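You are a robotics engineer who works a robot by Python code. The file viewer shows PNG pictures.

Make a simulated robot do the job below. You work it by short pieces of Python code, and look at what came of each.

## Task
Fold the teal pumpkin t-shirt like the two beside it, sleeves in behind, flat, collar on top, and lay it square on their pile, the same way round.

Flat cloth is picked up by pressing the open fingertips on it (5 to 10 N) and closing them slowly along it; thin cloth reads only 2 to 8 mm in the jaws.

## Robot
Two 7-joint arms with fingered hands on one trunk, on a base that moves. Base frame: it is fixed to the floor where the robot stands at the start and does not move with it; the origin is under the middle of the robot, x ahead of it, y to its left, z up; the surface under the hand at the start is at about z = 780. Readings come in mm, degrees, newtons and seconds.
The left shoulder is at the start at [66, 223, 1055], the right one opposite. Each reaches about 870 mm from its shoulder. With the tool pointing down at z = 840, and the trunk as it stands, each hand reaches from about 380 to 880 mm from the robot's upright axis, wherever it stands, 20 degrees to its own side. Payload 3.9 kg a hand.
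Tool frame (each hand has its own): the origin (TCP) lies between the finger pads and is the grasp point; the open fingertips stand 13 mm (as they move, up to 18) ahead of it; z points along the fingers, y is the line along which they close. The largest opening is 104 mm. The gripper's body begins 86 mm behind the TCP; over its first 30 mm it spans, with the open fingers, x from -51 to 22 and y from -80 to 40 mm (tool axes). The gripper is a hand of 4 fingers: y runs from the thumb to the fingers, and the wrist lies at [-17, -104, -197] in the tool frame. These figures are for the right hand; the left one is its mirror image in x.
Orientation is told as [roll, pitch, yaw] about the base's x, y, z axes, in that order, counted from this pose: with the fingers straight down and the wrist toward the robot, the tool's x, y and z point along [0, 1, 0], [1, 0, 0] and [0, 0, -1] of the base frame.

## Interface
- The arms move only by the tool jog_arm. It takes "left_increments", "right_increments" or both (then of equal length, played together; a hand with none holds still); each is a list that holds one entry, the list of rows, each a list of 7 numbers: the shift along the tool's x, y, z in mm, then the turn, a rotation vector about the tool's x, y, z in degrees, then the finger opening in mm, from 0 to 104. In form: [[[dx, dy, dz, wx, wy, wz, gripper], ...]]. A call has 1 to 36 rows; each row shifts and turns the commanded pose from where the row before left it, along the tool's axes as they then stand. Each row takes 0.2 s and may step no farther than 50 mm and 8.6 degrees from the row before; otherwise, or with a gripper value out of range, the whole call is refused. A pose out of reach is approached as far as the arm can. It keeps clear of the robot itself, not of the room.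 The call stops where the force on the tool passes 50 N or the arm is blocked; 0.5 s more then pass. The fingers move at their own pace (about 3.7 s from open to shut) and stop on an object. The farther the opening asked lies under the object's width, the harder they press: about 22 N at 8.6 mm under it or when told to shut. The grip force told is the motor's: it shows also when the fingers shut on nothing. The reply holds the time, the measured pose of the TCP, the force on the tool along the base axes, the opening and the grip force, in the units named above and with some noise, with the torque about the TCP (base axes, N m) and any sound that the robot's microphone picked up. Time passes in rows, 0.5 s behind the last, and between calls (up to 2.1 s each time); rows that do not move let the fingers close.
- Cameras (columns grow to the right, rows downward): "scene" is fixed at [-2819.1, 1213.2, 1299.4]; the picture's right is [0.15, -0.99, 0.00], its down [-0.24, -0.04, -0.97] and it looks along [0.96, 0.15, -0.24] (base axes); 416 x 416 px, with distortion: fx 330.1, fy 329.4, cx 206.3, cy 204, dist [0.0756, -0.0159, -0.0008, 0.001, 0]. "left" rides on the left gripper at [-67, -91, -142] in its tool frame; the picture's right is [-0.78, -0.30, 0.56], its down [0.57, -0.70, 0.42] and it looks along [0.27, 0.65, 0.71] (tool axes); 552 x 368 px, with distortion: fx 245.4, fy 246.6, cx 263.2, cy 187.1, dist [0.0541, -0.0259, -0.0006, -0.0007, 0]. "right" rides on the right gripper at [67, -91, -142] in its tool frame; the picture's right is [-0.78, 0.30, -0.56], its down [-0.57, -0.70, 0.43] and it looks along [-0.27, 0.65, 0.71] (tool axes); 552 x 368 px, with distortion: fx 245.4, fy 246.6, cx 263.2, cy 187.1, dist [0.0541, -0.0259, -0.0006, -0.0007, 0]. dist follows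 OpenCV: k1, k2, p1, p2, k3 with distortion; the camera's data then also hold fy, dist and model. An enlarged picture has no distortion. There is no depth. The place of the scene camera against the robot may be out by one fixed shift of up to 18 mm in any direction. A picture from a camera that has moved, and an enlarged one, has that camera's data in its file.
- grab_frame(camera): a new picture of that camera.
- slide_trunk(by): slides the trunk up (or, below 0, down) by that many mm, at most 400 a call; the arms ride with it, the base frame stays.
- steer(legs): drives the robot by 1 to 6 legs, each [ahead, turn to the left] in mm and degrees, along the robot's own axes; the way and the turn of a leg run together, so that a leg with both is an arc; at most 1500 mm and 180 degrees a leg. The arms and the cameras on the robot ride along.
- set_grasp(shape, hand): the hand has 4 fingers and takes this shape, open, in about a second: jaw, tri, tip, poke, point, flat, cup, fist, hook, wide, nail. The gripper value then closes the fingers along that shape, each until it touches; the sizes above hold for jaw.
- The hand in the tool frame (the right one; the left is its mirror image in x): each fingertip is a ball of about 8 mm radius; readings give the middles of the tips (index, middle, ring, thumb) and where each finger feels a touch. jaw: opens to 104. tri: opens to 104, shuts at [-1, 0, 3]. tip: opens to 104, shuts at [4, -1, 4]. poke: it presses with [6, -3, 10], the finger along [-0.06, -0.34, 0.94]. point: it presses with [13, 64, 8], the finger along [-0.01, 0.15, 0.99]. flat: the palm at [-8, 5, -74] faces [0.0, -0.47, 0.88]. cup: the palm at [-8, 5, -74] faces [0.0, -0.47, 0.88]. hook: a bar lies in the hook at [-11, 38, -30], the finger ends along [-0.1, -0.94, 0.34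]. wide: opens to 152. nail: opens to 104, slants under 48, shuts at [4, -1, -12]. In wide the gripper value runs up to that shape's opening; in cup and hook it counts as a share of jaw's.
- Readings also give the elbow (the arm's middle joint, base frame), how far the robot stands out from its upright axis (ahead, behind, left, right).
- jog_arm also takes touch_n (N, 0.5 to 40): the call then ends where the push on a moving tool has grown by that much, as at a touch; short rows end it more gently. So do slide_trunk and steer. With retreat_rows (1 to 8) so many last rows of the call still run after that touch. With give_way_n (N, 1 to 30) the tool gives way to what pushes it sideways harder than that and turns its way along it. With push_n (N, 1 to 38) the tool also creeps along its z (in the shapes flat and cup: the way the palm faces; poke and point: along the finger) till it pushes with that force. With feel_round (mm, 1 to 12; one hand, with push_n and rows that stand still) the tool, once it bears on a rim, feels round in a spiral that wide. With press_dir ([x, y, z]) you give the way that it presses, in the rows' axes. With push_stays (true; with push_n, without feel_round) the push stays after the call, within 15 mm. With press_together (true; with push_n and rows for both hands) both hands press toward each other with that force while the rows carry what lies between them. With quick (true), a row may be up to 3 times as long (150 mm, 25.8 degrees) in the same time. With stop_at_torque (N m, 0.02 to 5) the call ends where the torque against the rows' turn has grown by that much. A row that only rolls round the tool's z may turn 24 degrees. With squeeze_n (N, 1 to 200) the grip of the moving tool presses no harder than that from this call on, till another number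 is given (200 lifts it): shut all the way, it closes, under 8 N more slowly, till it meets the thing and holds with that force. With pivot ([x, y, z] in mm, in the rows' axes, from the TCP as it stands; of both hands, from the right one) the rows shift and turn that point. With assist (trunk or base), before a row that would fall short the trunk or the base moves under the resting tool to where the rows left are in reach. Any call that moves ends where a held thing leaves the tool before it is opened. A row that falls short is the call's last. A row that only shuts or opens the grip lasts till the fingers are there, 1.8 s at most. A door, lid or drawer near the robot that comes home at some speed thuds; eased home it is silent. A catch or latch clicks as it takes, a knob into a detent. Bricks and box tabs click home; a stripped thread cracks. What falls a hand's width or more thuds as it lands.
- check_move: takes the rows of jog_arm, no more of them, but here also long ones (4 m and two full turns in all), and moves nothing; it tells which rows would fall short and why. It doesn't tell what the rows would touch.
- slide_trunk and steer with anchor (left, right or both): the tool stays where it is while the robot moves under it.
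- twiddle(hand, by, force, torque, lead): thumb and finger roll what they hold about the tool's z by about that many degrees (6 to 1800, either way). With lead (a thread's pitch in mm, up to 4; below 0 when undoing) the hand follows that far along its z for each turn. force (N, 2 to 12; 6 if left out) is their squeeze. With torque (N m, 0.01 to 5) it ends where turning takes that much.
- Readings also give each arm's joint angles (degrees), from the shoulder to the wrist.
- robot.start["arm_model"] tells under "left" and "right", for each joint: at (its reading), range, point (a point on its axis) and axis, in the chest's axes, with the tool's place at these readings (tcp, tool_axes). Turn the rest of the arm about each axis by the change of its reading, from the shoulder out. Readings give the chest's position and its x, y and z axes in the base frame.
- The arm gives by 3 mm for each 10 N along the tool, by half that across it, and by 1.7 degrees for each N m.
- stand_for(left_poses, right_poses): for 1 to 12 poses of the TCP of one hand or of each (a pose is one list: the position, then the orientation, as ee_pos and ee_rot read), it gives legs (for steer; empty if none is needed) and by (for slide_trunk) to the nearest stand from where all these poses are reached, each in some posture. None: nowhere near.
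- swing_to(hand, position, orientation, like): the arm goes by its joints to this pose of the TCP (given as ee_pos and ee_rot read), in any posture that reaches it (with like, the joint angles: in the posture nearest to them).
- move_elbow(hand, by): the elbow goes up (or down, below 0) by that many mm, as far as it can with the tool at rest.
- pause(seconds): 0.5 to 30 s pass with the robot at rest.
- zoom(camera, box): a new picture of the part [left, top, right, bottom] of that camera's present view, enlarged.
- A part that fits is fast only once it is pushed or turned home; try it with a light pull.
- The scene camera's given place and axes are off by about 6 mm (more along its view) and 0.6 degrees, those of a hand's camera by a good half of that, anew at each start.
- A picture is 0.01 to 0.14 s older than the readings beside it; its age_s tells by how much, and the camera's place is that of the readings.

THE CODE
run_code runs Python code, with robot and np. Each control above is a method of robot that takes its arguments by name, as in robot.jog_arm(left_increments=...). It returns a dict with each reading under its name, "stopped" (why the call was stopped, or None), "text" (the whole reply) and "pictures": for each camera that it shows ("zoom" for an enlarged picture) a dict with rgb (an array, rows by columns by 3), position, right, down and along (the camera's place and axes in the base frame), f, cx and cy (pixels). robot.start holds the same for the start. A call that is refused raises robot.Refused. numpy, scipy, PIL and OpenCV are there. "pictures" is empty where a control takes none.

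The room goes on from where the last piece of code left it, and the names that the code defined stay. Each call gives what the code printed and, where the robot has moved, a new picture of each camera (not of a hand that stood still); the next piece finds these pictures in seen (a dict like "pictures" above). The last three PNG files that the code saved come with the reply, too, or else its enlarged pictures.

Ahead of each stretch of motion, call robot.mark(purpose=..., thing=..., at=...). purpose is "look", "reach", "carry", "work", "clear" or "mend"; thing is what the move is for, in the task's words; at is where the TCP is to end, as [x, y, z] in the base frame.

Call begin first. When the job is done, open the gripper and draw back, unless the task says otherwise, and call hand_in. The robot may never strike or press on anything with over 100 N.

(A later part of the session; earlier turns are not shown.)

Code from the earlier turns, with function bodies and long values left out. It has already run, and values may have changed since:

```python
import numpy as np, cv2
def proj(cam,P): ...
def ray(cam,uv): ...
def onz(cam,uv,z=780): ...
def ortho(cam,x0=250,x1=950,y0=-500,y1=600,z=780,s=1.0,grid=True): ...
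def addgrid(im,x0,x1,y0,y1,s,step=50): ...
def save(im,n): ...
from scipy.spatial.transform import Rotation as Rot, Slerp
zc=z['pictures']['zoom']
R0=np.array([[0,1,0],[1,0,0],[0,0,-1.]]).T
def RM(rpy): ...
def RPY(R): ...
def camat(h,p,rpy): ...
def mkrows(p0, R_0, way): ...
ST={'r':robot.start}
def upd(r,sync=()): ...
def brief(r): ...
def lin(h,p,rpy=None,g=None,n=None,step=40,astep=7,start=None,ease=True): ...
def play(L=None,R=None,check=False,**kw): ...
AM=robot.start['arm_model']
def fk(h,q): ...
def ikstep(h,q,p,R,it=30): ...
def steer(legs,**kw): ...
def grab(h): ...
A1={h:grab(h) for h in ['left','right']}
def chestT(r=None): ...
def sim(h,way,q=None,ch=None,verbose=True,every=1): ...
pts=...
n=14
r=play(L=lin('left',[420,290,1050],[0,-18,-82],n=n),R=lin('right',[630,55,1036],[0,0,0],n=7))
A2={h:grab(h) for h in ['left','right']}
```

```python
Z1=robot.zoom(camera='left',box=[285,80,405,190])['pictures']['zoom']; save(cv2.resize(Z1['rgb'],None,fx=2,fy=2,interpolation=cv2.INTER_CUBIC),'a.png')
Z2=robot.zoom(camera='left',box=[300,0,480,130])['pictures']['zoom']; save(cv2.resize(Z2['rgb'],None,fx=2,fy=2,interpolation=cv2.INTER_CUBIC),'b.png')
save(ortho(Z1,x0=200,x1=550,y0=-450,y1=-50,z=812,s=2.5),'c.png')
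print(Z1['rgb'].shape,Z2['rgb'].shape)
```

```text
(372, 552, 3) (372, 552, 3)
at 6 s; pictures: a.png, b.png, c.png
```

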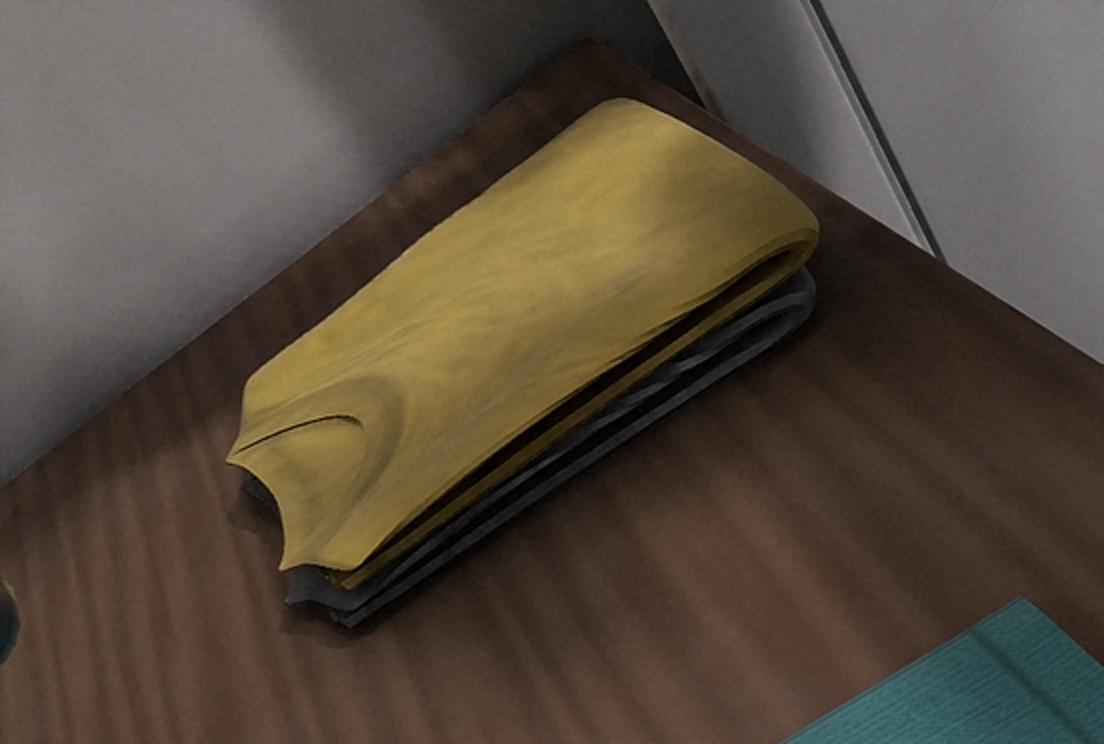

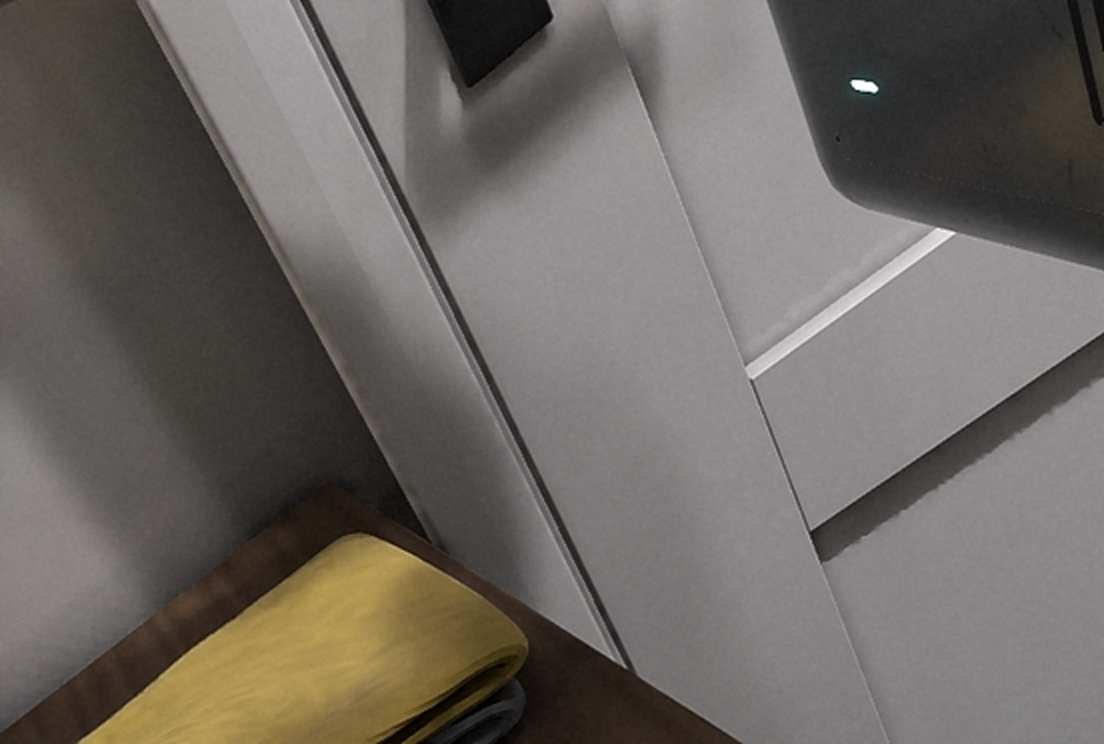

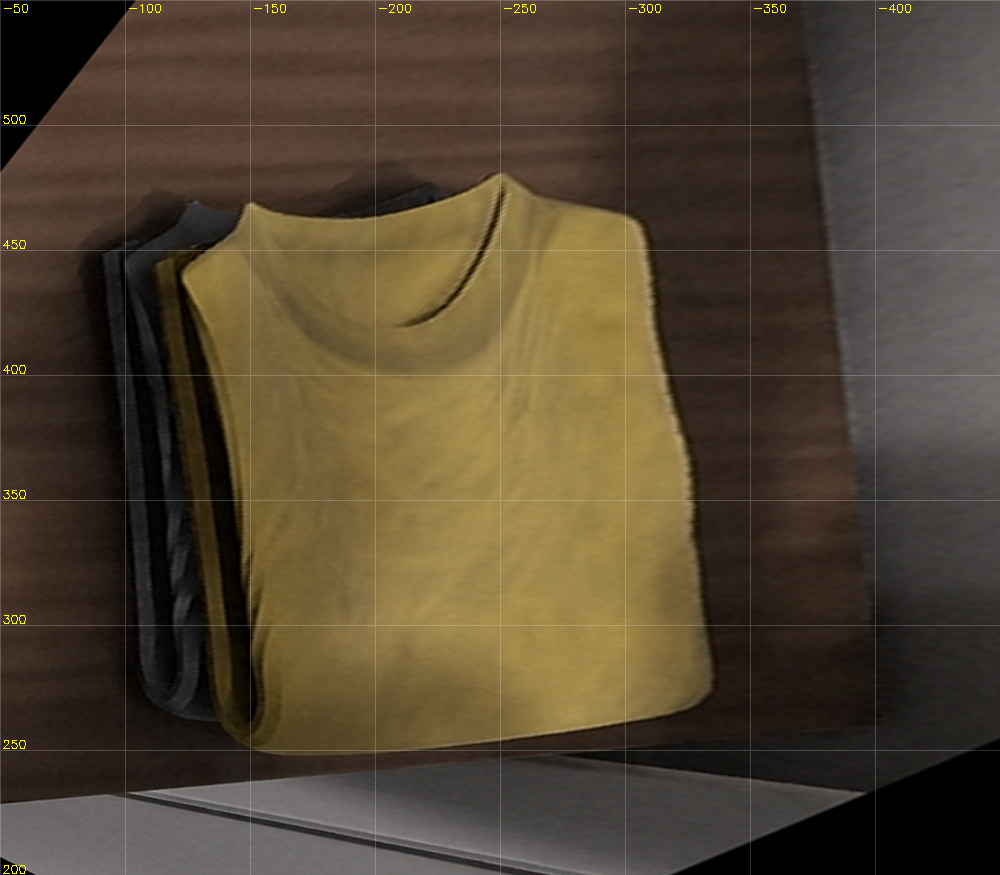

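```python
Z3=robot.zoom(camera='scene',box=[316,200,416,300])['pictures']['zoom']; save(cv2.resize(Z3['rgb'],None,fx=2,fy=2,interpolation=cv2.INTER_CUBIC),'a.png')
S=robot.start['pictures']['scene']
print(proj(zc,[[252,347,780],[272,17,780],[165,500,780],[755,555,780],[630,-44,780]]).round(1))
for P in [[185,490,0],[240,240,50],[-240,240,50],[0,240,50],[300,240,50],[240,0,50],[730,540,0]]:
    print(P,(proj(Z3,P)*2).round())
```

```text
[[  76.   241.5]
 [ 309.9  245.2]
 [ -18.7  249.2]
 [-131.1  187.8]
 [ 264.1  207.6]]
[185, 490, 0] [158. 539.]
[240, 240, 50] [387. 491.]
[-240, 240, 50] [534. 694.]
[0, 240, 50] [454. 584.]
[300, 240, 50] [371. 470.]
[240, 0, 50] [617. 505.]
[730, 540, 0] [ 30. 363.]
at 6 s; pictures: a.png
```

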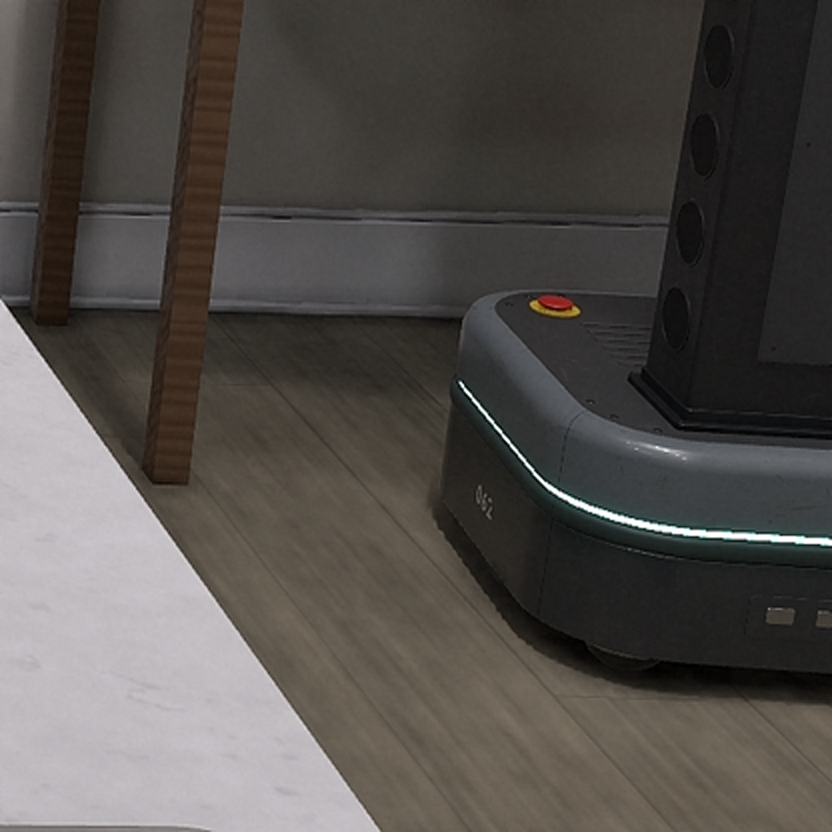

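```python
TH=5.3
def Rz(a): return Rot.from_euler('z',a,degrees=True).as_matrix()
U=Rz(TH)[:,0]; V=Rz(TH)[:,1]
def HR(yaw,pitch=0,roll=0):
    # yaw first (relative to table axes), then tilt about the table's lateral axis (pitch>0: fingers toward robot) and its depth axis (roll>0: fingers to the left)
    return Rz(TH)@Rot.from_euler('x',roll,degrees=True).as_matrix()@Rot.from_euler('y',pitch,degrees=True).as_matrix()@Rz(yaw)@R0
O=np.array([195.,200.,0])   # on the table's front edge
def T(u,v,z): return O+u*U+v*V+np.array([0,0,z])
def toT(p): d=np.asarray(p,float)-O; return np.stack([d@U,d@V,d[...,2]],-1)
def base_ch(x,y,hd,tr): return np.array([x,y,1054.6+tr]),Rz(hd)
def simkeys(h,keys,q,ch,show=True):
    c,A=ch; p,R,_,_=fk(h,q); st=[A@p+c,A@R,40]
    for p,R in keys:
        w=lin(h,p,R,40,start=st); o=sim(h,w,q=q,ch=ch,verbose=False); q=o[-1][0]; st=[np.array(p,float),R,40]
        ey=[a[2][3][1] for a in o]
        if show: print(h[0],toT(p).round(),'err %.0f'%max(a[1] for a in o),q.round(),'elb',o[-1][2][3].round(),'ymin %.0f'%min(ey),'wr',o[-1][2][5].round())
    return q
print(toT([[272,17,780],[252,265,780],[715,168,780],[705,277,780],[507,372,780],[545,45,780],[295,352,780],[205,100,780],[235,-250,780]]).round())
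for tr in (150,250):
  ch=base_ch(-130,225,TH,tr)
  for h,sg in (('left',1),('right',-1)):
    keys=[(T(80,sg*130-20,860),HR(-90*sg)),(T(80,sg*130-20,795),HR(-90*sg)),(T(0,sg*120,1000),HR(-90*sg,-10)),(T(-35,sg*120,1235),HR(-90*sg,-20)),(T(-20,sg*120,1140),HR(-90*sg,0)),(T(200,sg*120,1020),HR(-90*sg,20)),(T(385,sg*120,800),HR(-90*sg,40))]
    simkeys(h,keys,ST['r'][h+'_joint angles'],ch)
```

```text
[[  60. -189.  780.]
 [  63.   59.  780.]
 [ 515.  -80.  780.]
 [ 515.   30.  780.]
 [ 327.  142.  780.]
 [ 334. -187.  780.]
 [ 114.  142.  780.]
 [   1. -100.  780.]
 [  -2. -452.  780.]]
l [ 80. 110. 860.] err 0 [ 17.  45. -38. 129.  67. -73. -31.] elb [   7.  650. 1007.] ymin 650 wr [ 272.  423. 1057.]
l [ 80. 110. 795.] err 0 [ 14.  43. -43. 121.  63. -67. -37.] elb [ -6. 639. 993.] ymin 639 wr [272. 423. 992.]
l [   0.  120. 1000.] err 120 [   3.   31.  -21.  144.   57. -102.  -24.] elb [-48. 594. 953.] ymin 594 wr [ 215.  443. 1131.]
l [ -35.  120. 1235.] err 137 [  59.   38.    6.  144.  108. -111.   15.] elb [ 170.  608. 1137.] ymin 538 wr [ 143.  436. 1444.]
l [ -20.  120. 1140.] err 68 [  38.   45.   -2.  144.  106. -100.    6.] elb [  97.  650. 1074.] ymin 623 wr [ 215.  444. 1335.]
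l [ 200.  120. 1020.] err 28 [  50.   34.  -25.   93.   96. -101.  -26.] elb [ 155.  588. 1079.] ymin 588 wr [ 456.  450. 1199.]
l [385. 120. 800.] err 156 [  70.   12.  -40.   18.   91. -101.  -62.] elb [ 216.  456. 1132.] ymin 450 wr [ 549.  477. 1017.]
r [  80. -150.  860.] err 426 [  11.   55.  -19.   99.  -89.   78. -172.] elb [  57. -211. 1041.] ymin -233 wr [ 350.  -36. 1061.]
r [  80. -150.  795.] err 464 [  11.   52.  -25.   91.  -91.   72. -172.] elb [  57. -201. 1027.] ymin -206 wr [356. -37. 995.]
r [  -0. -120. 1000.] err 448 [  -2.   55.    7.  133.  -89.   87. -172.] elb [   2. -228. 1042.] ymin -239 wr [ 217.  -17. 1205.]
r [ -35. -120. 1235.] err 315 [  51.   40.   21.  130.  -73.  115. -172.] elb [ 211. -124. 1111.] ymin -218 wr [ 137.  -32. 1432.]
r [ -20. -120. 1140.] err 175 [  30.   36.   14.  127.  -79.  115. -172.] elb [ 146. -133. 1026.] ymin -133 wr [ 225.  -23. 1340.]
r [ 200. -120. 1020.] err 356 [  50.   37.  -18.   62.  -91.  110. -172.] elb [ 215.  -99. 1090.] ymin -137 wr [ 521.   12. 1196.]
r [ 385. -120.  800.] err 630 [  80.   16.  109.   12. -164.  115. -172.] elb [ 266.    4. 1170.] ymin -86 wr [ 610.  -35. 1168.]
l [ 80. 110. 860.] err 0 [ 11.  38. -42. 116.  59. -67. -42.] elb [ -20.  619. 1073.] ymin 619 wr [ 272.  423. 1057.]
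l [ 80. 110. 795.] err 0 [ 10.  35. -45. 106.  58. -60. -49.] elb [ -22.  604. 1062.] ymin 604 wr [272. 423. 992.]
l [   0.  120. 1000.] err 67 [ -6.  40. -32. 144.  46. -81. -34.] elb [-105.  627. 1073.] ymin 613 wr [ 176.  434. 1159.]
l [ -35.  120. 1235.] err 185 [  27.   27.   -6.  144.   79. -115.   -1.] elb [  73.  584. 1091.] ymin 437 wr [ 231.  453. 1378.]
l [ -20.  120. 1140.] err 163 [  13.   22.  -14.  144.   73. -115.  -11.] elb [   8.  558. 1048.] ymin 558 wr [ 232.  435. 1290.]
l [ 200.  120. 1020.] err 49 [  38.   17.  -16.   88.   74. -107.  -37.] elb [ 125.  527. 1105.] ymin 527 wr [ 456.  450. 1199.]
l [385. 120. 800.] err 192 [ 59.  14. -44.  28.  91. -95. -62.] elb [ 194.  477. 1181.] ymin 471 wr [ 517.  469. 1040.]
r [  80. -150.  860.] err 488 [  13.   51.  -30.   85.  -89.   68. -172.] elb [  64. -194. 1123.] ymin -228 wr [ 362.  -38. 1058.]
r [  80. -150.  795.] err 536 [  14.   45.  -33.   72.  -90.   64. -172.] elb [  71. -168. 1101.] ymin -183 wr [369. -42. 991.]
r [  -0. -120. 1000.] err 517 [  -9.   69.   -9.  127.  -89.   62. -172.] elb [ -16. -258. 1193.] ymin -258 wr [ 225.  -16. 1206.]
r [ -35. -120. 1235.] err 379 [  25.   33.   24.  141.  -84.  115. -172.] elb [ 125. -133. 1108.] ymin -257 wr [ 142.  -29. 1434.]
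r [ -20. -120. 1140.] err 265 [   8.   38.   11.  132.  -91.  112. -172.] elb [  48. -163. 1087.] ymin -163 wr [ 224.  -17. 1341.]
r [ 200. -120. 1020.] err 414 [  46.   36.  -27.   53.  -91.  100. -172.] elb [ 205.  -96. 1170.] ymin -176 wr [ 529.   11. 1192.]
r [ 385. -120.  800.] err 689 [  96.   10.   -4.    2. -104.   95. -172.] elb [ 255.  100. 1372.] ymin -71 wr [ 574.  212. 1426.]
at 6 s; pictures: none, as the robot has not moved
```

```python
def allik(h,p,R,ch,n=40,seed=0):
    rng=np.random.default_rng(seed); rg=np.array(AM[h]['range']); c,A=ch; out=[]
    for i in range(n):
        q0=rg[:,0]+(rg[:,1]-rg[:,0])*(0.15+0.7*rng.random(7))
        q,e=ikstep(h,q0,A.T@(p-c),A.T@R,it=80)
        if e<1: out.append((q,fk(h,q)[2][3]@A.T+c))
    return out
ch=base_ch(0,0,0,150)
for h,sg in (('left',1),('right',-1)):
  for yaw in (0,-90*sg):
    print(h,yaw)
    o=allik(h,np.array([450,sg*130,800.]),RM([0,0,yaw]),ch,n=24)
    for q,e in sorted(o,key=lambda a:a[1][2]): print('   ',q.round(),e.round())
```

```text
left 0
    [-12.  14. -33. 121. -14. -73.  33.] [ 33. 275. 921.]
    [-21. -18. -22. 118. -26. -67.   5.] [  6. 122. 939.]
    [ -5.  29. -40. 123.  -8. -74.  48.] [ 67. 346. 941.]
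    [-22. -23. -21. 118. -27. -65.  -0.] [  7.  98. 949.]
    [-22. -23. -21. 118. -27. -65.  -0.] [  7.  98. 949.]
    [  19.   56.  -44.  122. -159.   70. -119.] [ 176.  444. 1046.]
    [  24.   58.  -48.  122. -158.   69. -115.] [ 190.  448. 1061.]
    [  39.   64.  -64.  122. -155.   67. -104.] [ 230.  452. 1111.]
    [  62.   65. -109.  128.    7.  -63.  112.] [ 273.  439. 1171.]
    [  80.   61. -127.  127.    7.  -59.  125.] [ 308.  410. 1221.]
left -90
    [   5.    3.   -6.  110.   42. -104.  -68.] [124. 236. 919.]
    [   6.    2.   10.   95. -141.  104.   91.] [131. 235. 920.]
    [   5.   11.  -10.  111.   48. -100.  -64.] [125. 271. 923.]
    [  11.  -23.   12.  106.   14. -114.  -90.] [144. 113. 945.]
    [  11.  -23.   12.  106.   14. -114.  -90.] [144. 113. 945.]
    [ 11.  39. -26. 113.  69. -78. -52.] [152. 392. 982.]
    [  13.   39.  -22.   92. -104.   77.  108.] [163. 391. 985.]
    [ 16.  49. -34. 114.  76. -69. -49.] [ 170.  424. 1018.]
    [ 24.  58. -45. 115.  83. -59. -47.] [ 193.  447. 1062.]
    [ 27.  57. -48.  93. -84.  58. 109.] [ 204.  443. 1064.]
    [  65.   68. -101.   97.  -45.   32.   93.] [ 271.  443. 1187.]
    [  85.   64. -129.  102.  -11.   22.   69.] [ 303.  415. 1243.]
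    [  86.   63. -131.  103.   -9.   21.   66.] [ 305.  412. 1247.]
    [  94.   59. -141.  107.   14.   19.   48.] [ 319.  390. 1271.]
    [ 105.   47. -139.  100. -164.  -23. -116.] [ 348.  323. 1309.]
right 0
    [-12.  14. -33. 121. -14. -73.  33.] [  33. -275.  921.]
    [-21. -18. -22. 118. -26. -67.   5.] [   6. -123.  939.]
    [ -5.  29. -40. 123.  -8. -74.  48.] [  67. -346.  941.]
    [-22. -23. -21. 118. -27. -65.  -0.] [  7. -99. 949.]
    [-22. -23. -21. 118. -27. -65.  -0.] [  7. -99. 949.]
    [  19.   56.  -44.  122. -159.   70. -119.] [ 176. -444. 1046.]
    [  24.   58.  -48.  122. -158.   69. -115.] [ 190. -449. 1061.]
    [  39.   64.  -64.  122. -155.   67. -104.] [ 230. -452. 1110.]
    [  63.   65. -109.  128.    7.  -63.  112.] [ 273. -440. 1171.]
    [  80.   61. -127.  128.    7.  -59.  125.] [ 308. -411. 1221.]
right 90
    [   5.    3.   -6.  110.   42. -104.  -68.] [ 124. -236.  919.]
    [   6.    2.   10.   96. -141.  104.   91.] [ 131. -235.  920.]
    [   5.   11.  -10.  111.   48. -100.  -64.] [ 125. -271.  923.]
    [  11.  -23.   12.  106.   14. -114.  -90.] [ 144. -113.  945.]
    [  11.  -23.   12.  106.   14. -114.  -90.] [ 144. -113.  945.]
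    [ 11.  39. -27. 113.  69. -78. -52.] [ 152. -392.  982.]
    [  13.   39.  -22.   92. -104.   77.  108.] [ 162. -391.  985.]
    [ 16.  49. -35. 114.  76. -69. -49.] [ 170. -424. 1018.]
    [ 24.  58. -45. 115.  83. -59. -47.] [ 193. -447. 1062.]
    [ 27.  57. -48.  93. -84.  58. 109.] [ 204. -443. 1064.]
    [  65.   68. -101.   97.  -45.   32.   94.] [ 271. -444. 1187.]
    [  85.   64. -129.  102.  -11.   22.   69.] [ 303. -415. 1243.]
    [  86.   63. -131.  103.   -9.   21.   66.] [ 305. -412. 1247.]
    [  94.   59. -141.  107.   14.   19.   48.] [ 319. -390. 1272.]
    [ 105.   47. -139.  100. -164.  -23. -116.] [ 348. -323. 1309.]
at 6 s; pictures: none, as the robot has not moved
```

```python
def simplan(h,q,steps,ch,show=True):
    # steps: ('a',p,R) arm move; ('t',dz) trunk rides; ('b',d) base rides ahead; 
    c,A=ch; c=c.copy()
    for s in steps:
        if s[0]=='a': q=simkeys(h,[(s[1],s[2])],q,(c,A),show)
        elif s[0]=='t': c=c+np.array([0,0,s[1]])
        elif s[0]=='b': c=c+A[:,0]*s[1]
    return q
cv_=-22  # shirt's centre line in v
for YW in (70,):
 for tr0 in (100,):
  ch=base_ch(-210,190,TH,tr0)
  h='left';sg=1
  steps=[('a',T(80,sg*130+cv_,860),HR(-YW*sg)),('a',T(80,sg*130+cv_,795),HR(-YW*sg)),('a',T(30,sg*128+cv_,930),HR(-YW*sg,0)),('t',200),('a',T(-35,sg*128+20,1235),HR(-YW*sg,0)),('a',T(-20,sg*128+20,1135),HR(-YW*sg,10)),('b',150),('t',-100),('a',T(250,sg*128+20,980),HR(-YW*sg,20)),('t',-100),('a',T(385,sg*128+20,800),HR(-YW*sg,25))]
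  q=simplan(h,ST['r']['left_joint angles'],steps[:1],ch); q0=q
  simplan(h,q,steps[1:],ch)
  h='right';sg=-1
  steps=[('a',T(80,sg*130+cv_,860),HR(-YW*sg)),('a',T(80,sg*130+cv_,795),HR(-YW*sg)),('a',T(30,sg*128+cv_,930),HR(-YW*sg,0)),('t',200),('a',T(-35,sg*128+20,1235),HR(-YW*sg,0)),('a',T(-20,sg*128+20,1135),HR(-YW*sg,10)),('b',150),('t',-100),('a',T(250,sg*128+20,980),HR(-YW*sg,20)),('t',-100),('a',T(385,sg*128+20,800),HR(-YW*sg,25))]
  simplan(h,q0,steps,ch)
```

```text
l [ 80. 108. 860.] err 0 [ 25.  48. -34. 124.  66. -70. -13.] elb [-40. 625. 985.] ymin 625 wr [ 235.  417. 1057.]
l [ 80. 108. 795.] err 0 [ 21.  46. -39. 118.  61. -64. -18.] elb [-54. 616. 967.] ymin 616 wr [235. 417. 992.]
l [ 30. 106. 930.] err 0 [ 24.  53. -27. 137.  70. -77.  -4.] elb [ -49.  642. 1003.] ymin 622 wr [ 186.  410. 1127.]
l [ -35.  148. 1235.] err 47 [ 21.  59.   0. 144.  93. -88.   3.] elb [ -73.  669. 1231.] ymin 651 wr [ 145.  471. 1426.]
l [ -20.  148. 1135.] err 0 [ 15.  57. -15. 141.  84. -83.  -5.] elb [ -89.  659. 1206.] ymin 659 wr [ 166.  450. 1332.]
l [250. 148. 980.] err 0 [ 35.  45. -28. 105.  87. -87. -16.] elb [ 155.  624. 1104.] ymin 624 wr [ 469.  478. 1172.]
l [385. 148. 800.] err 0 [ 65.  19. -37.  30.  87. -86. -50.] elb [ 277.  478. 1069.] ymin 478 wr [620. 492. 987.]
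r [  80. -152.  860.] err 0 [ 16.  59. -21. 123.  79. -69. -27.] elb [  -6. -254. 1013.] ymin -254 wr [ 278.  -49. 1057.]
r [  80. -152.  795.] err 0 [ 13.  56. -27. 118.  74. -64. -32.] elb [ -15. -244.  992.] ymin -250 wr [278. -49. 992.]
r [  30. -150.  930.] err 0 [ 10.  66.  -9. 136.  87. -73. -19.] elb [ -29. -278. 1042.] ymin -278 wr [ 229.  -52. 1127.]
r [ -35. -108. 1235.] err 45 [ 17.  71.   4. 144. 100. -79.  -1.] elb [ -12. -287. 1280.] ymin -287 wr [ 187.  -37. 1431.]
r [ -20. -108. 1135.] err 0 [ 16.  68. -15. 141.  91. -75.  -7.] elb [ -10. -277. 1253.] ymin -286 wr [ 209.  -11. 1332.]
r [ 250. -108.  980.] err 0 [ 37.  52. -33. 105.  93. -82. -18.] elb [ 229. -190. 1130.] ymin -251 wr [ 512.   17. 1172.]
r [ 385. -108.  800.] err 0 [ 66.  21. -42.  30.  91. -86. -51.] elb [ 323.  -12. 1073.] ymin -174 wr [663.  31. 987.]
at 6 s; pictures: none, as the robot has not moved
```

```python
robot.mark(purpose='reach',thing='teal pumpkin t-shirt (park in front of its hem)',at=[385,315,1036])
r=steer([[0,140],[316,0],[0,-134.7]])
A3={h:grab(h) for h in ['left','right']}
save(ortho(A3['right'],x0=100,x1=850,y0=-500,y1=600),'r.png'); save(ortho(A3['left'],x0=100,x1=850,y0=-500,y1=600),'l.png')
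```

```text
t 19.7 stopped None
  left [148.0, 524.2, 1051.9] [0.0, -17.8, -77.3] F [-0.1, -0.2, 0.0] open 104.0 grip 0.1 elb [-121.1, 696.9, 960.0]
  right [377.4, 306.9, 1037.2] [0.1, -0.1, 4.5] F [-0.4, 0.3, 0.1] open 103.6 grip 0.1 elb [137.0, -24.9, 1166.9]
  base [-243.6, 201.1, 4.7] [710.0, 240.0, 560.0, 330.0]
at 20 s; pictures: scene, right, left, r.png, l.png
```

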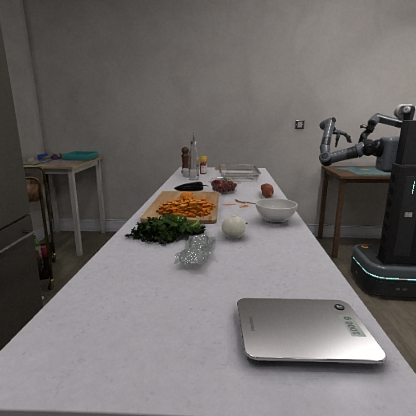

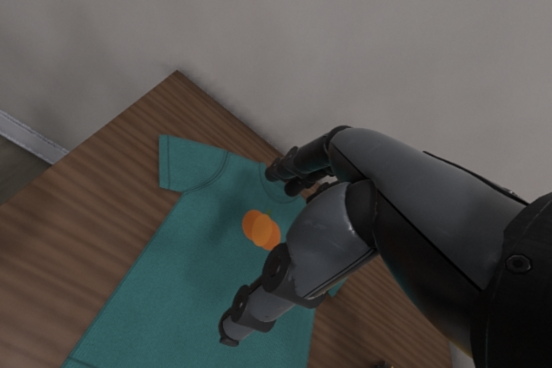

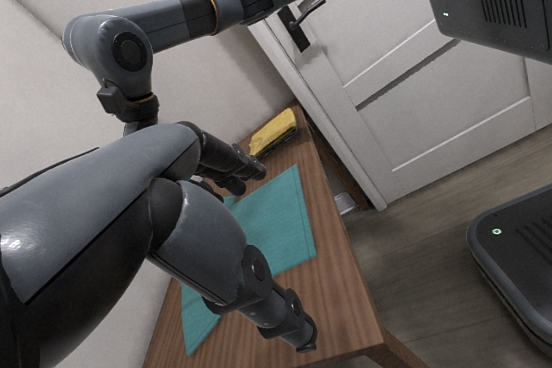

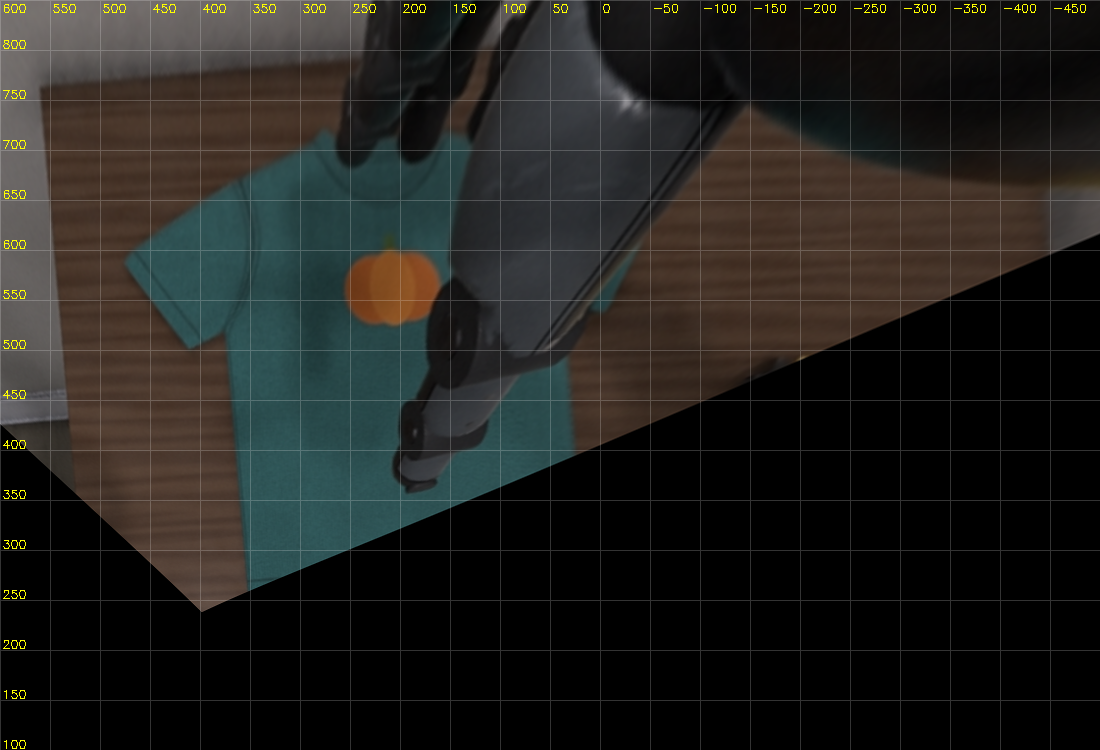

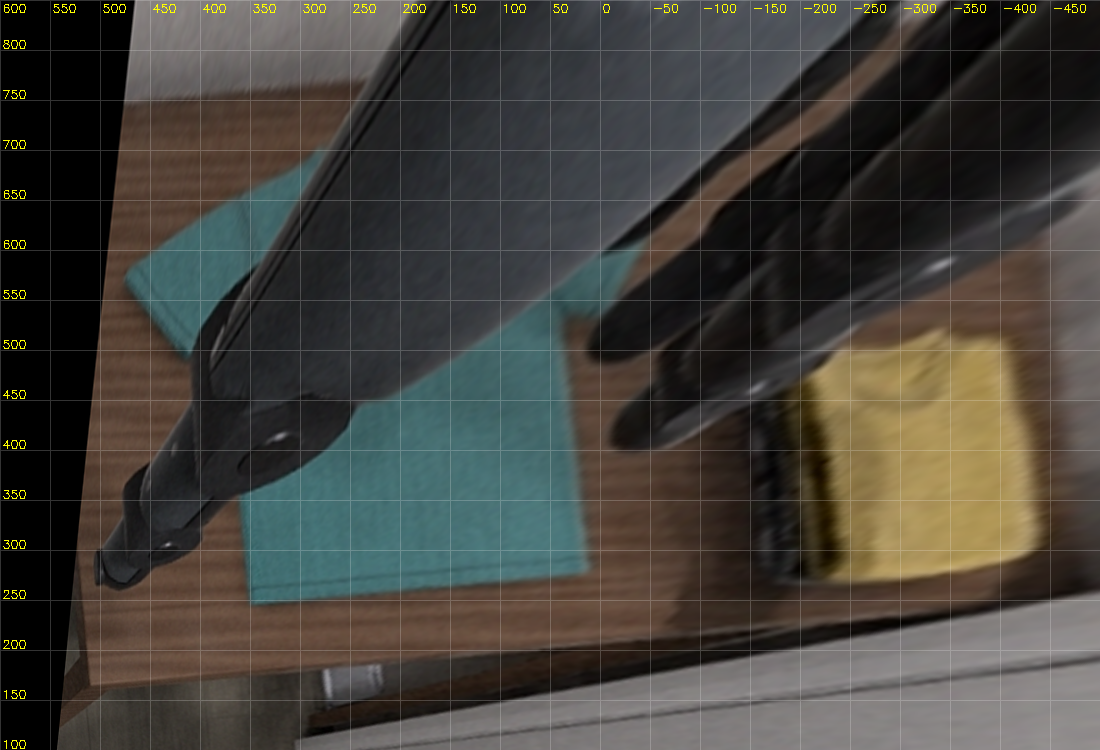

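```python
c=A3['left']
print('door floor',onz(c,[[378,211],[388,204],[470,166],[550,129]],0).round())
def tri(ca,ua,cb,ub):
    a=ray(ca,ua)[0];b=ray(cb,ub)[0]; t=np.linalg.lstsq(np.c_[a,-b],cb['position']-ca['position'],rcond=None)[0]
    p=ca['position']+a*t[0];q=cb['position']+b*t[1]; return ((p+q)/2).round(1),round(np.linalg.norm(p-q),1)
print('plate',tri(A2['left'],[376,14],c,[301,52]))
for uv in ([292,26],[324,2],[281,8]):
    d=ray(c,uv)[0]
    for y in (-310,-370): print(uv,(c['position']+d*(y-c['position'][1])/d[1]).round())
Z=robot.zoom(camera='left',box=[250,150,390,290])['pictures']['zoom']; save(cv2.resize(Z['rgb'],None,fx=2,fy=2,interpolation=cv2.INTER_CUBIC),'a.png')
ch=chestT(); ch=(ch[0]+[0,0,100],ch[1])
qL=simkeys('left',[(T(80,108,860),HR(-70))],ST['r']['left_joint angles'],ch)
for like in (qL,[15,40,-25,120,60,-80,-25]):
    q,e=ikstep('right',like,ch[1].T@(T(80,-152,860)-ch[0]),ch[1].T@HR(70)); print(q.round(),e,(fk('right',q)[2][3]@ch[1].T+ch[0]).round())
```

```text
door floor [[ 227. -375.    0.]
 [ 166. -395.    0.]
 [-237. -425.    0.]
 [-553. -444.    0.]]
plate (array([ 133.6, -379.4,  939.6]), np.float64(0.1))
[292, 26] [ 111. -310. 1034.]
[292, 26] [ 115. -370. 1026.]
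[324, 2] [   2. -310. 1024.]
[324, 2] [-1.000e+00 -3.700e+02  1.016e+03]
[281, 8] [ 112. -310. 1093.]
[281, 8] [ 116. -370. 1089.]
l [ 80. 108. 860.] err 0 [ 31.  45. -36. 116.  66. -70. -14.] elb [-44. 621. 988.] ymin 621 wr [ 235.  417. 1057.]
[ 22.  57. -24. 115.  82. -70. -31.] 0.018737277214509386 [ -21. -232. 1016.]
[ 18.  44. -14. 114.  73. -82. -34.] 0.0025651760272703008 [ -30. -192.  962.]
at 20 s; pictures: a.png
```

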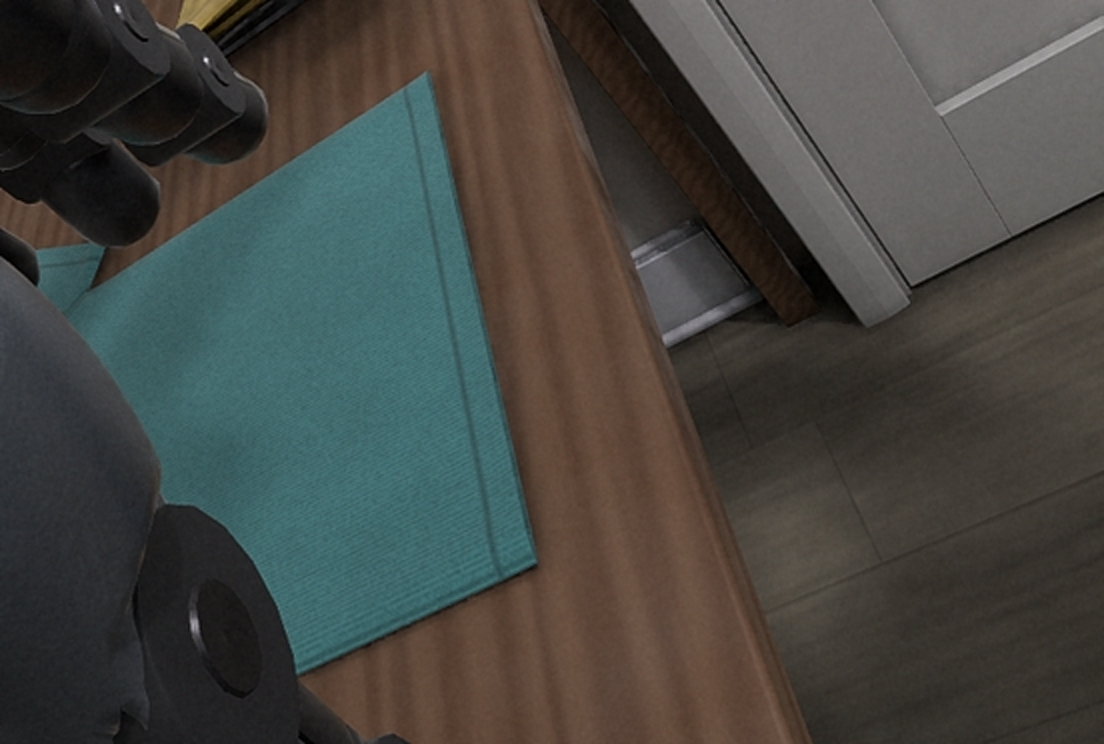

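```python
ch=chestT()
print(toT(onz(Z,[[268,283.5],[214,36]],783)).round(1))
pR=T(75,-157,900);pL=T(75,110,900)
qL=simkeys('left',[(pL,HR(-75))],ST['r']['left_joint angles'],ch)
for like in ([22,42,-10,118,73,-88,-28],):
    qR,e=ikstep('right',like,ch[1].T@(pR-ch[0]),ch[1].T@HR(75)); print(qR.round(),e,(fk('right',qR)[2][3]@ch[1].T+ch[0]).round())
q0=np.array(ST['r']['right_joint angles'])
for t in np.linspace(0,1,9):
    p,R,pts,_=fk('right',q0+(qR-q0)*t); print((ch[1]@p+ch[0]).round(),(pts[3]@ch[1].T+ch[0]).round(),(pts[5]@ch[1].T+ch[0]).round())
for h,sg,q in (('left',1,qL),('right',-1,qR)):
    YW=75
    steps=[('a',T(75,sg*133-23,795),HR(-YW*sg)),('a',T(35,sg*131-15,930),HR(-YW*sg,0)),('t',250),('a',T(-35,sg*131,1235),HR(-YW*sg,0)),('a',T(-25,sg*131,1135),HR(-YW*sg,10)),('b',170),('t',-100),('a',T(250,sg*131,980),HR(-YW*sg,20)),('t',-100),('a',T(385,sg*131,800),HR(-YW*sg,20))]
    simplan(h,q,steps,ch)
```

```text
[[  63.   150.4  783. ]
 [  62.8 -185.8  783. ]]
l [ 75. 110. 900.] err 0 [ 46.  52. -29. 120.  85. -79. -11.] elb [ -3. 638. 961.] ymin 638 wr [ 239.  420. 1097.]
[ 30.  45.  -4. 116.  85. -99. -27.] 0.0006072126123512159 [  22. -188.  901.]
[ 377.  307. 1038.] [ 137.  -25. 1167.] [ 274.  281. 1234.]
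[ 296.  421. 1087.] [ 144.  -45. 1128.] [ 262.  258. 1236.]
[ 262.  441. 1222.] [ 146.  -65. 1089.] [ 263.  219. 1241.]
[ 318.  362. 1340.] [ 140.  -86. 1050.] [ 275.  168. 1239.]
[ 426.  237. 1352.] [ 128. -108. 1013.] [ 292.  112. 1225.]
[ 509.  132. 1250.] [ 109. -129.  979.] [ 305.   58. 1199.]
[ 510.   81. 1096.] [  85. -150.  948.] [ 310.   11. 1165.]
[422.  68. 966.] [  56. -170.  922.] [ 303.  -28. 1129.]
[284.  51. 900.] [  22. -188.  901.] [ 283.  -55. 1097.]
l [ 75. 110. 795.] err 0 [ 36.  50. -37. 118.  76. -70. -17.] elb [-30. 637. 921.] ymin 637 wr [239. 420. 992.]
l [ 35. 116. 930.] err 0 [ 44.  56. -24. 128.  89. -82.  -5.] elb [-17. 653. 970.] ymin 641 wr [ 199.  423. 1127.]
l [ -35.  131. 1235.] err 0 [ 42.  63. -11. 140. 101. -86.   3.] elb [ -40.  675. 1240.] ymin 661 wr [ 128.  431. 1432.]
l [ -25.  131. 1135.] err 0 [ 33.  60. -21. 135.  94. -82.  -3.] elb [ -58.  670. 1202.] ymin 670 wr [ 172.  435. 1330.]
l [250. 131. 980.] err 0 [ 46.  47. -33. 102.  96. -87. -16.] elb [ 178.  632. 1093.] ymin 632 wr [ 479.  464. 1168.]
l [385. 131. 800.] err 0 [ 66.  24. -40.  42.  92. -86. -47.] elb [ 264.  506. 1029.] ymin 506 wr [613. 476. 988.]
r [  75. -156.  795.] err 0 [ 20.  42. -10. 115.  77. -90. -36.] elb [ -18. -186.  864.] ymin -189 wr [283. -54. 992.]
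r [  35. -146.  930.] err 0 [  29.   46.    0.  125.   89. -102.  -20.] elb [  14. -195.  901.] ymin -195 wr [ 242.  -48. 1127.]
r [ -35. -131. 1235.] err 0 [  30.   48.    9.  137.  100. -107.   -6.] elb [  15. -203. 1161.] ymin -203 wr [ 171.  -39. 1432.]
r [ -25. -131. 1135.] err 0 [  20.   45.   -1.  132.   92. -103.  -14.] elb [ -21. -200. 1126.] ymin -203 wr [ 215.  -35. 1331.]
r [ 250. -131.  980.] err 0 [  37.   39.  -15.   99.   88. -103.  -24.] elb [ 219. -139. 1047.] ymin -179 wr [ 523.   -7. 1168.]
r [ 385. -131.  800.] err 0 [ 67.  23. -27.  31.  80. -93. -58.] elb [ 308.  -13. 1035.] ymin -128 wr [657.   6. 988.]
at 20 s; pictures: none, as the robot has not moved
```

```python
robot.mark(purpose='reach',thing='hem corners of the teal t-shirt',at=pR.round().tolist())
try:
    r=robot.swing_to(hand='right',position=pR.tolist(),orientation=RPY(HR(75)).tolist(),like=qR.tolist())
    upd(r,['right']); brief(r); print(r['right_joint angles'])
    ok=True
except robot.Refused as e:
    print('refused',e); ok=False
if ok:
    robot.mark(purpose='reach',thing='hem corners of the teal t-shirt',at=T(78,110,850).round().tolist())
    r=play(L=lin('left',T(78,110,850),HR(-78),g=44,n=12),R=lin('right',T(78,-150,850),HR(78),g=44,n=12))
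    print(r['left_fingertips'],r['right_fingertips'])
    A4={h:grab(h) for h in ['left','right']}
```

```text
t 24.5 stopped None
  left [148.0, 524.5, 1051.7] [0.0, -17.8, -77.3] F [0.0, 0.0, 0.0] open 104.0 grip 0.1 elb [-121.1, 696.9, 960.0]
  right [284.0, 51.3, 899.8] [0.0, 0.1, 80.2] F [-0.3, 0.1, 0.1] open 104.0 grip 0.0 elb [13.0, -228.0, 950.1]
[32.2, 58.5, -11.3, 116.6, 94.3, -87.4, -27.1]
t 27.3 stopped None
  left [263.0, 316.0, 849.3] [0.0, 0.1, -72.4] F [0.0, 0.1, 0.0] open 44.2 grip 0.1 elb [-12.0, 628.0, 930.2]
  right [287.0, 57.4, 850.1] [0.2, -0.2, 83.5] F [-0.5, 0.1, -0.5] open 43.9 grip 0.0 elb [7.1, -222.0, 931.9]
[[-8.5, 29.8, 4.7], [11.0, 29.7, 3.6], [32.3, 30.2, 0.3], [-1.0, -31.0, 2.9]] [[8.8, 30.0, 3.9], [-10.5, 29.3, 4.5], [-32.5, 29.4, 0.7], [0.5, -30.6, 3.1]]
at 27 s; pictures: scene, right, left
```

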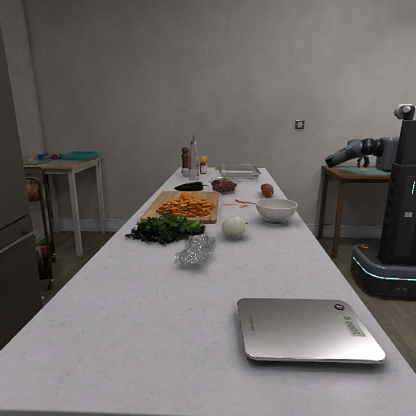

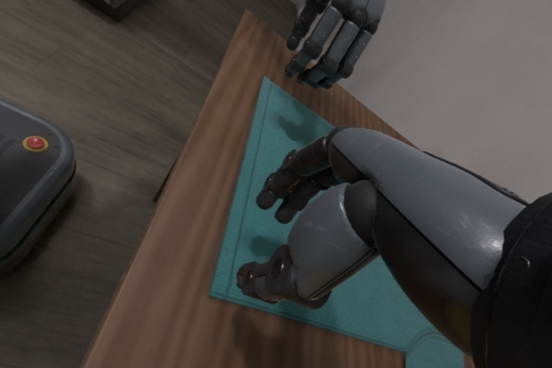

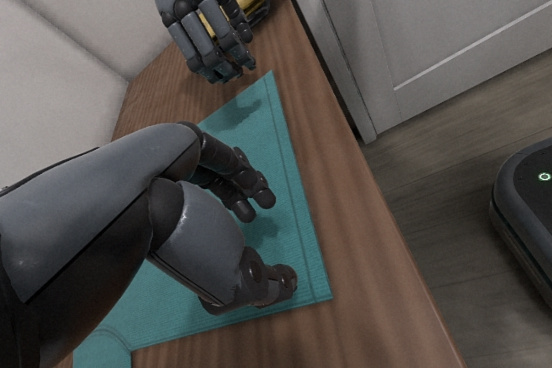

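```python
def orthoT(cam,u0=-80,u1=620,v0=-480,v1=340,z=782,s=1.2,step=50):
    us=np.arange(u1,u0,-1/s); vs=np.arange(v1,v0,-1/s)
    Uu,Vv=np.meshgrid(us,vs,indexing='ij')
    P=O+Uu[...,None]*U+Vv[...,None]*V+np.array([0,0,z])
    uv=np.nan_to_num(proj(cam,P),nan=-10).astype(np.float32)
    im=cv2.remap(np.ascontiguousarray(cam['rgb']),uv[...,0],uv[...,1],cv2.INTER_CUBIC)
    return addgrid(im,u0,u1,v0,v1,s,step)
def zoom(h,box,name=None,k=2):
    Z=robot.zoom(camera=h,box=box)['pictures']['zoom']
    if name: save(cv2.resize(Z['rgb'],None,fx=k,fy=k,interpolation=cv2.INTER_CUBIC),name)
    return Z
print(toT(onz(A4['left'],[[332,298],[272,71]],783)).round(1),toT(onz(A4['right'],[[209,296],[265,77]],783)).round(1))
print(toT(tri(A4['left'],[332,298],A4['right'],[265,77])[0]),toT(tri(A4['left'],[272,71],A4['right'],[209,296])[0]))
save(np.hstack([orthoT(A4['left'],-30,200,-40,220,783,2.2,20),orthoT(A4['right'],-30,200,-240,20,783,2.2,20)]),'a.png')
Z=zoom('left',[260,230,380,320],'b.png')
```

```text
[[  63.4  147.7  783. ]
 [  62.7 -185.3  783. ]] [[  75.1 -183.7  783. ]
 [  79.8  151.6  783. ]]
[ 71.48644249 147.02533299 783.2       ] [  67.84253019 -184.55568563  785.6       ]
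at 27 s; pictures: a.png, b.png
```

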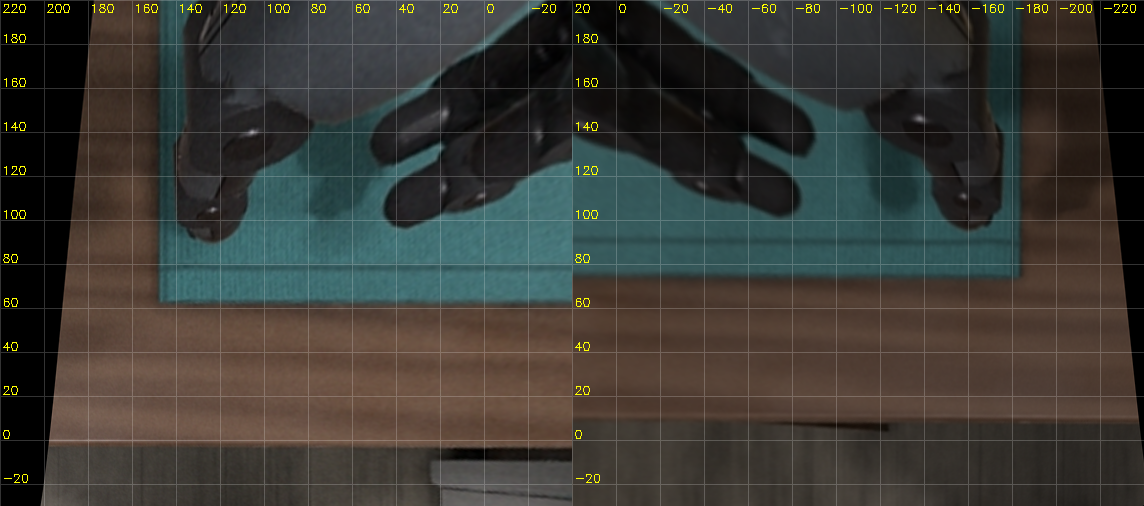

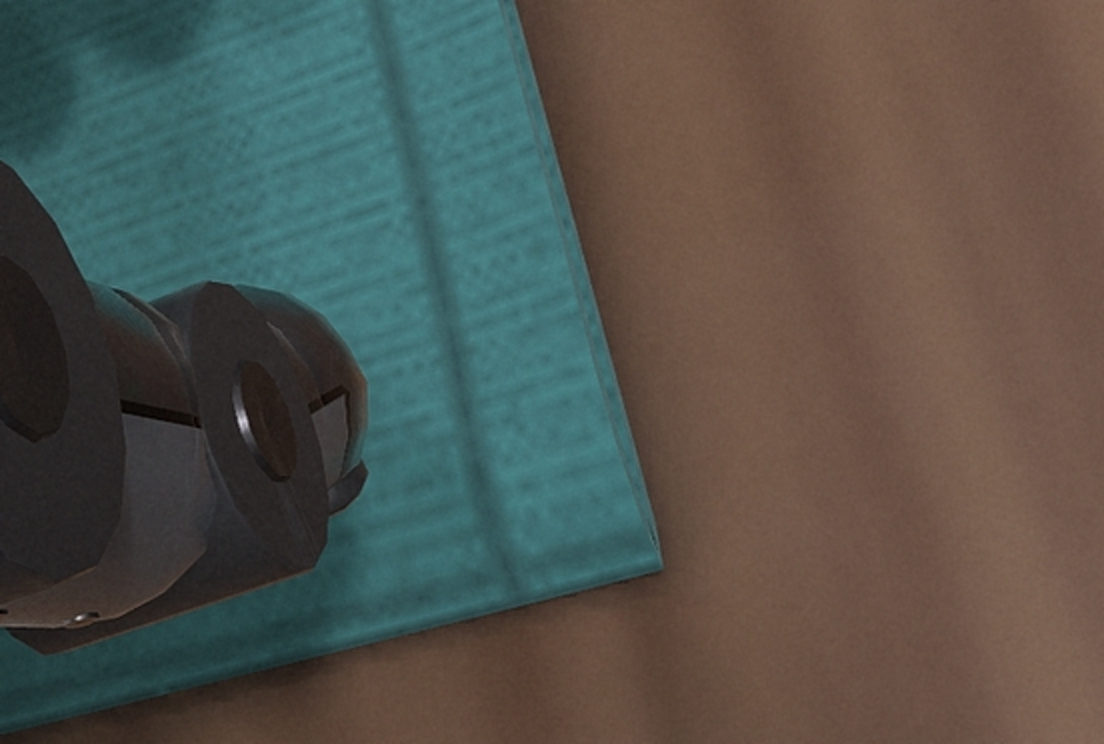

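```python
ims=[]
for h,box in (('left',[200,150,320,320]),('right',[215,150,335,320])):
    Z=zoom(h,box); im=cv2.resize(Z['rgb'],None,fx=2,fy=2,interpolation=cv2.INTER_CUBIC)
    im=np.clip(im.astype(float)*1.8,0,255).astype(np.uint8)
    r=ST['r']; R=RM(r[h+'_ee_rot']); P=np.array(r[h+'_fingertips'])@R.T+r[h+'_ee_pos']
    for p in P:
        uv=proj(Z,p)*2; rad=2*Z['f']*8/((p-Z['position'])@Z['along'])
        cv2.circle(im,tuple(int(x) for x in uv),int(rad),(255,0,0),1)
    ims.append(im[:,250:850])
save(np.hstack(ims),'a.png')
```

```text
at 27 s; pictures: a.png
```

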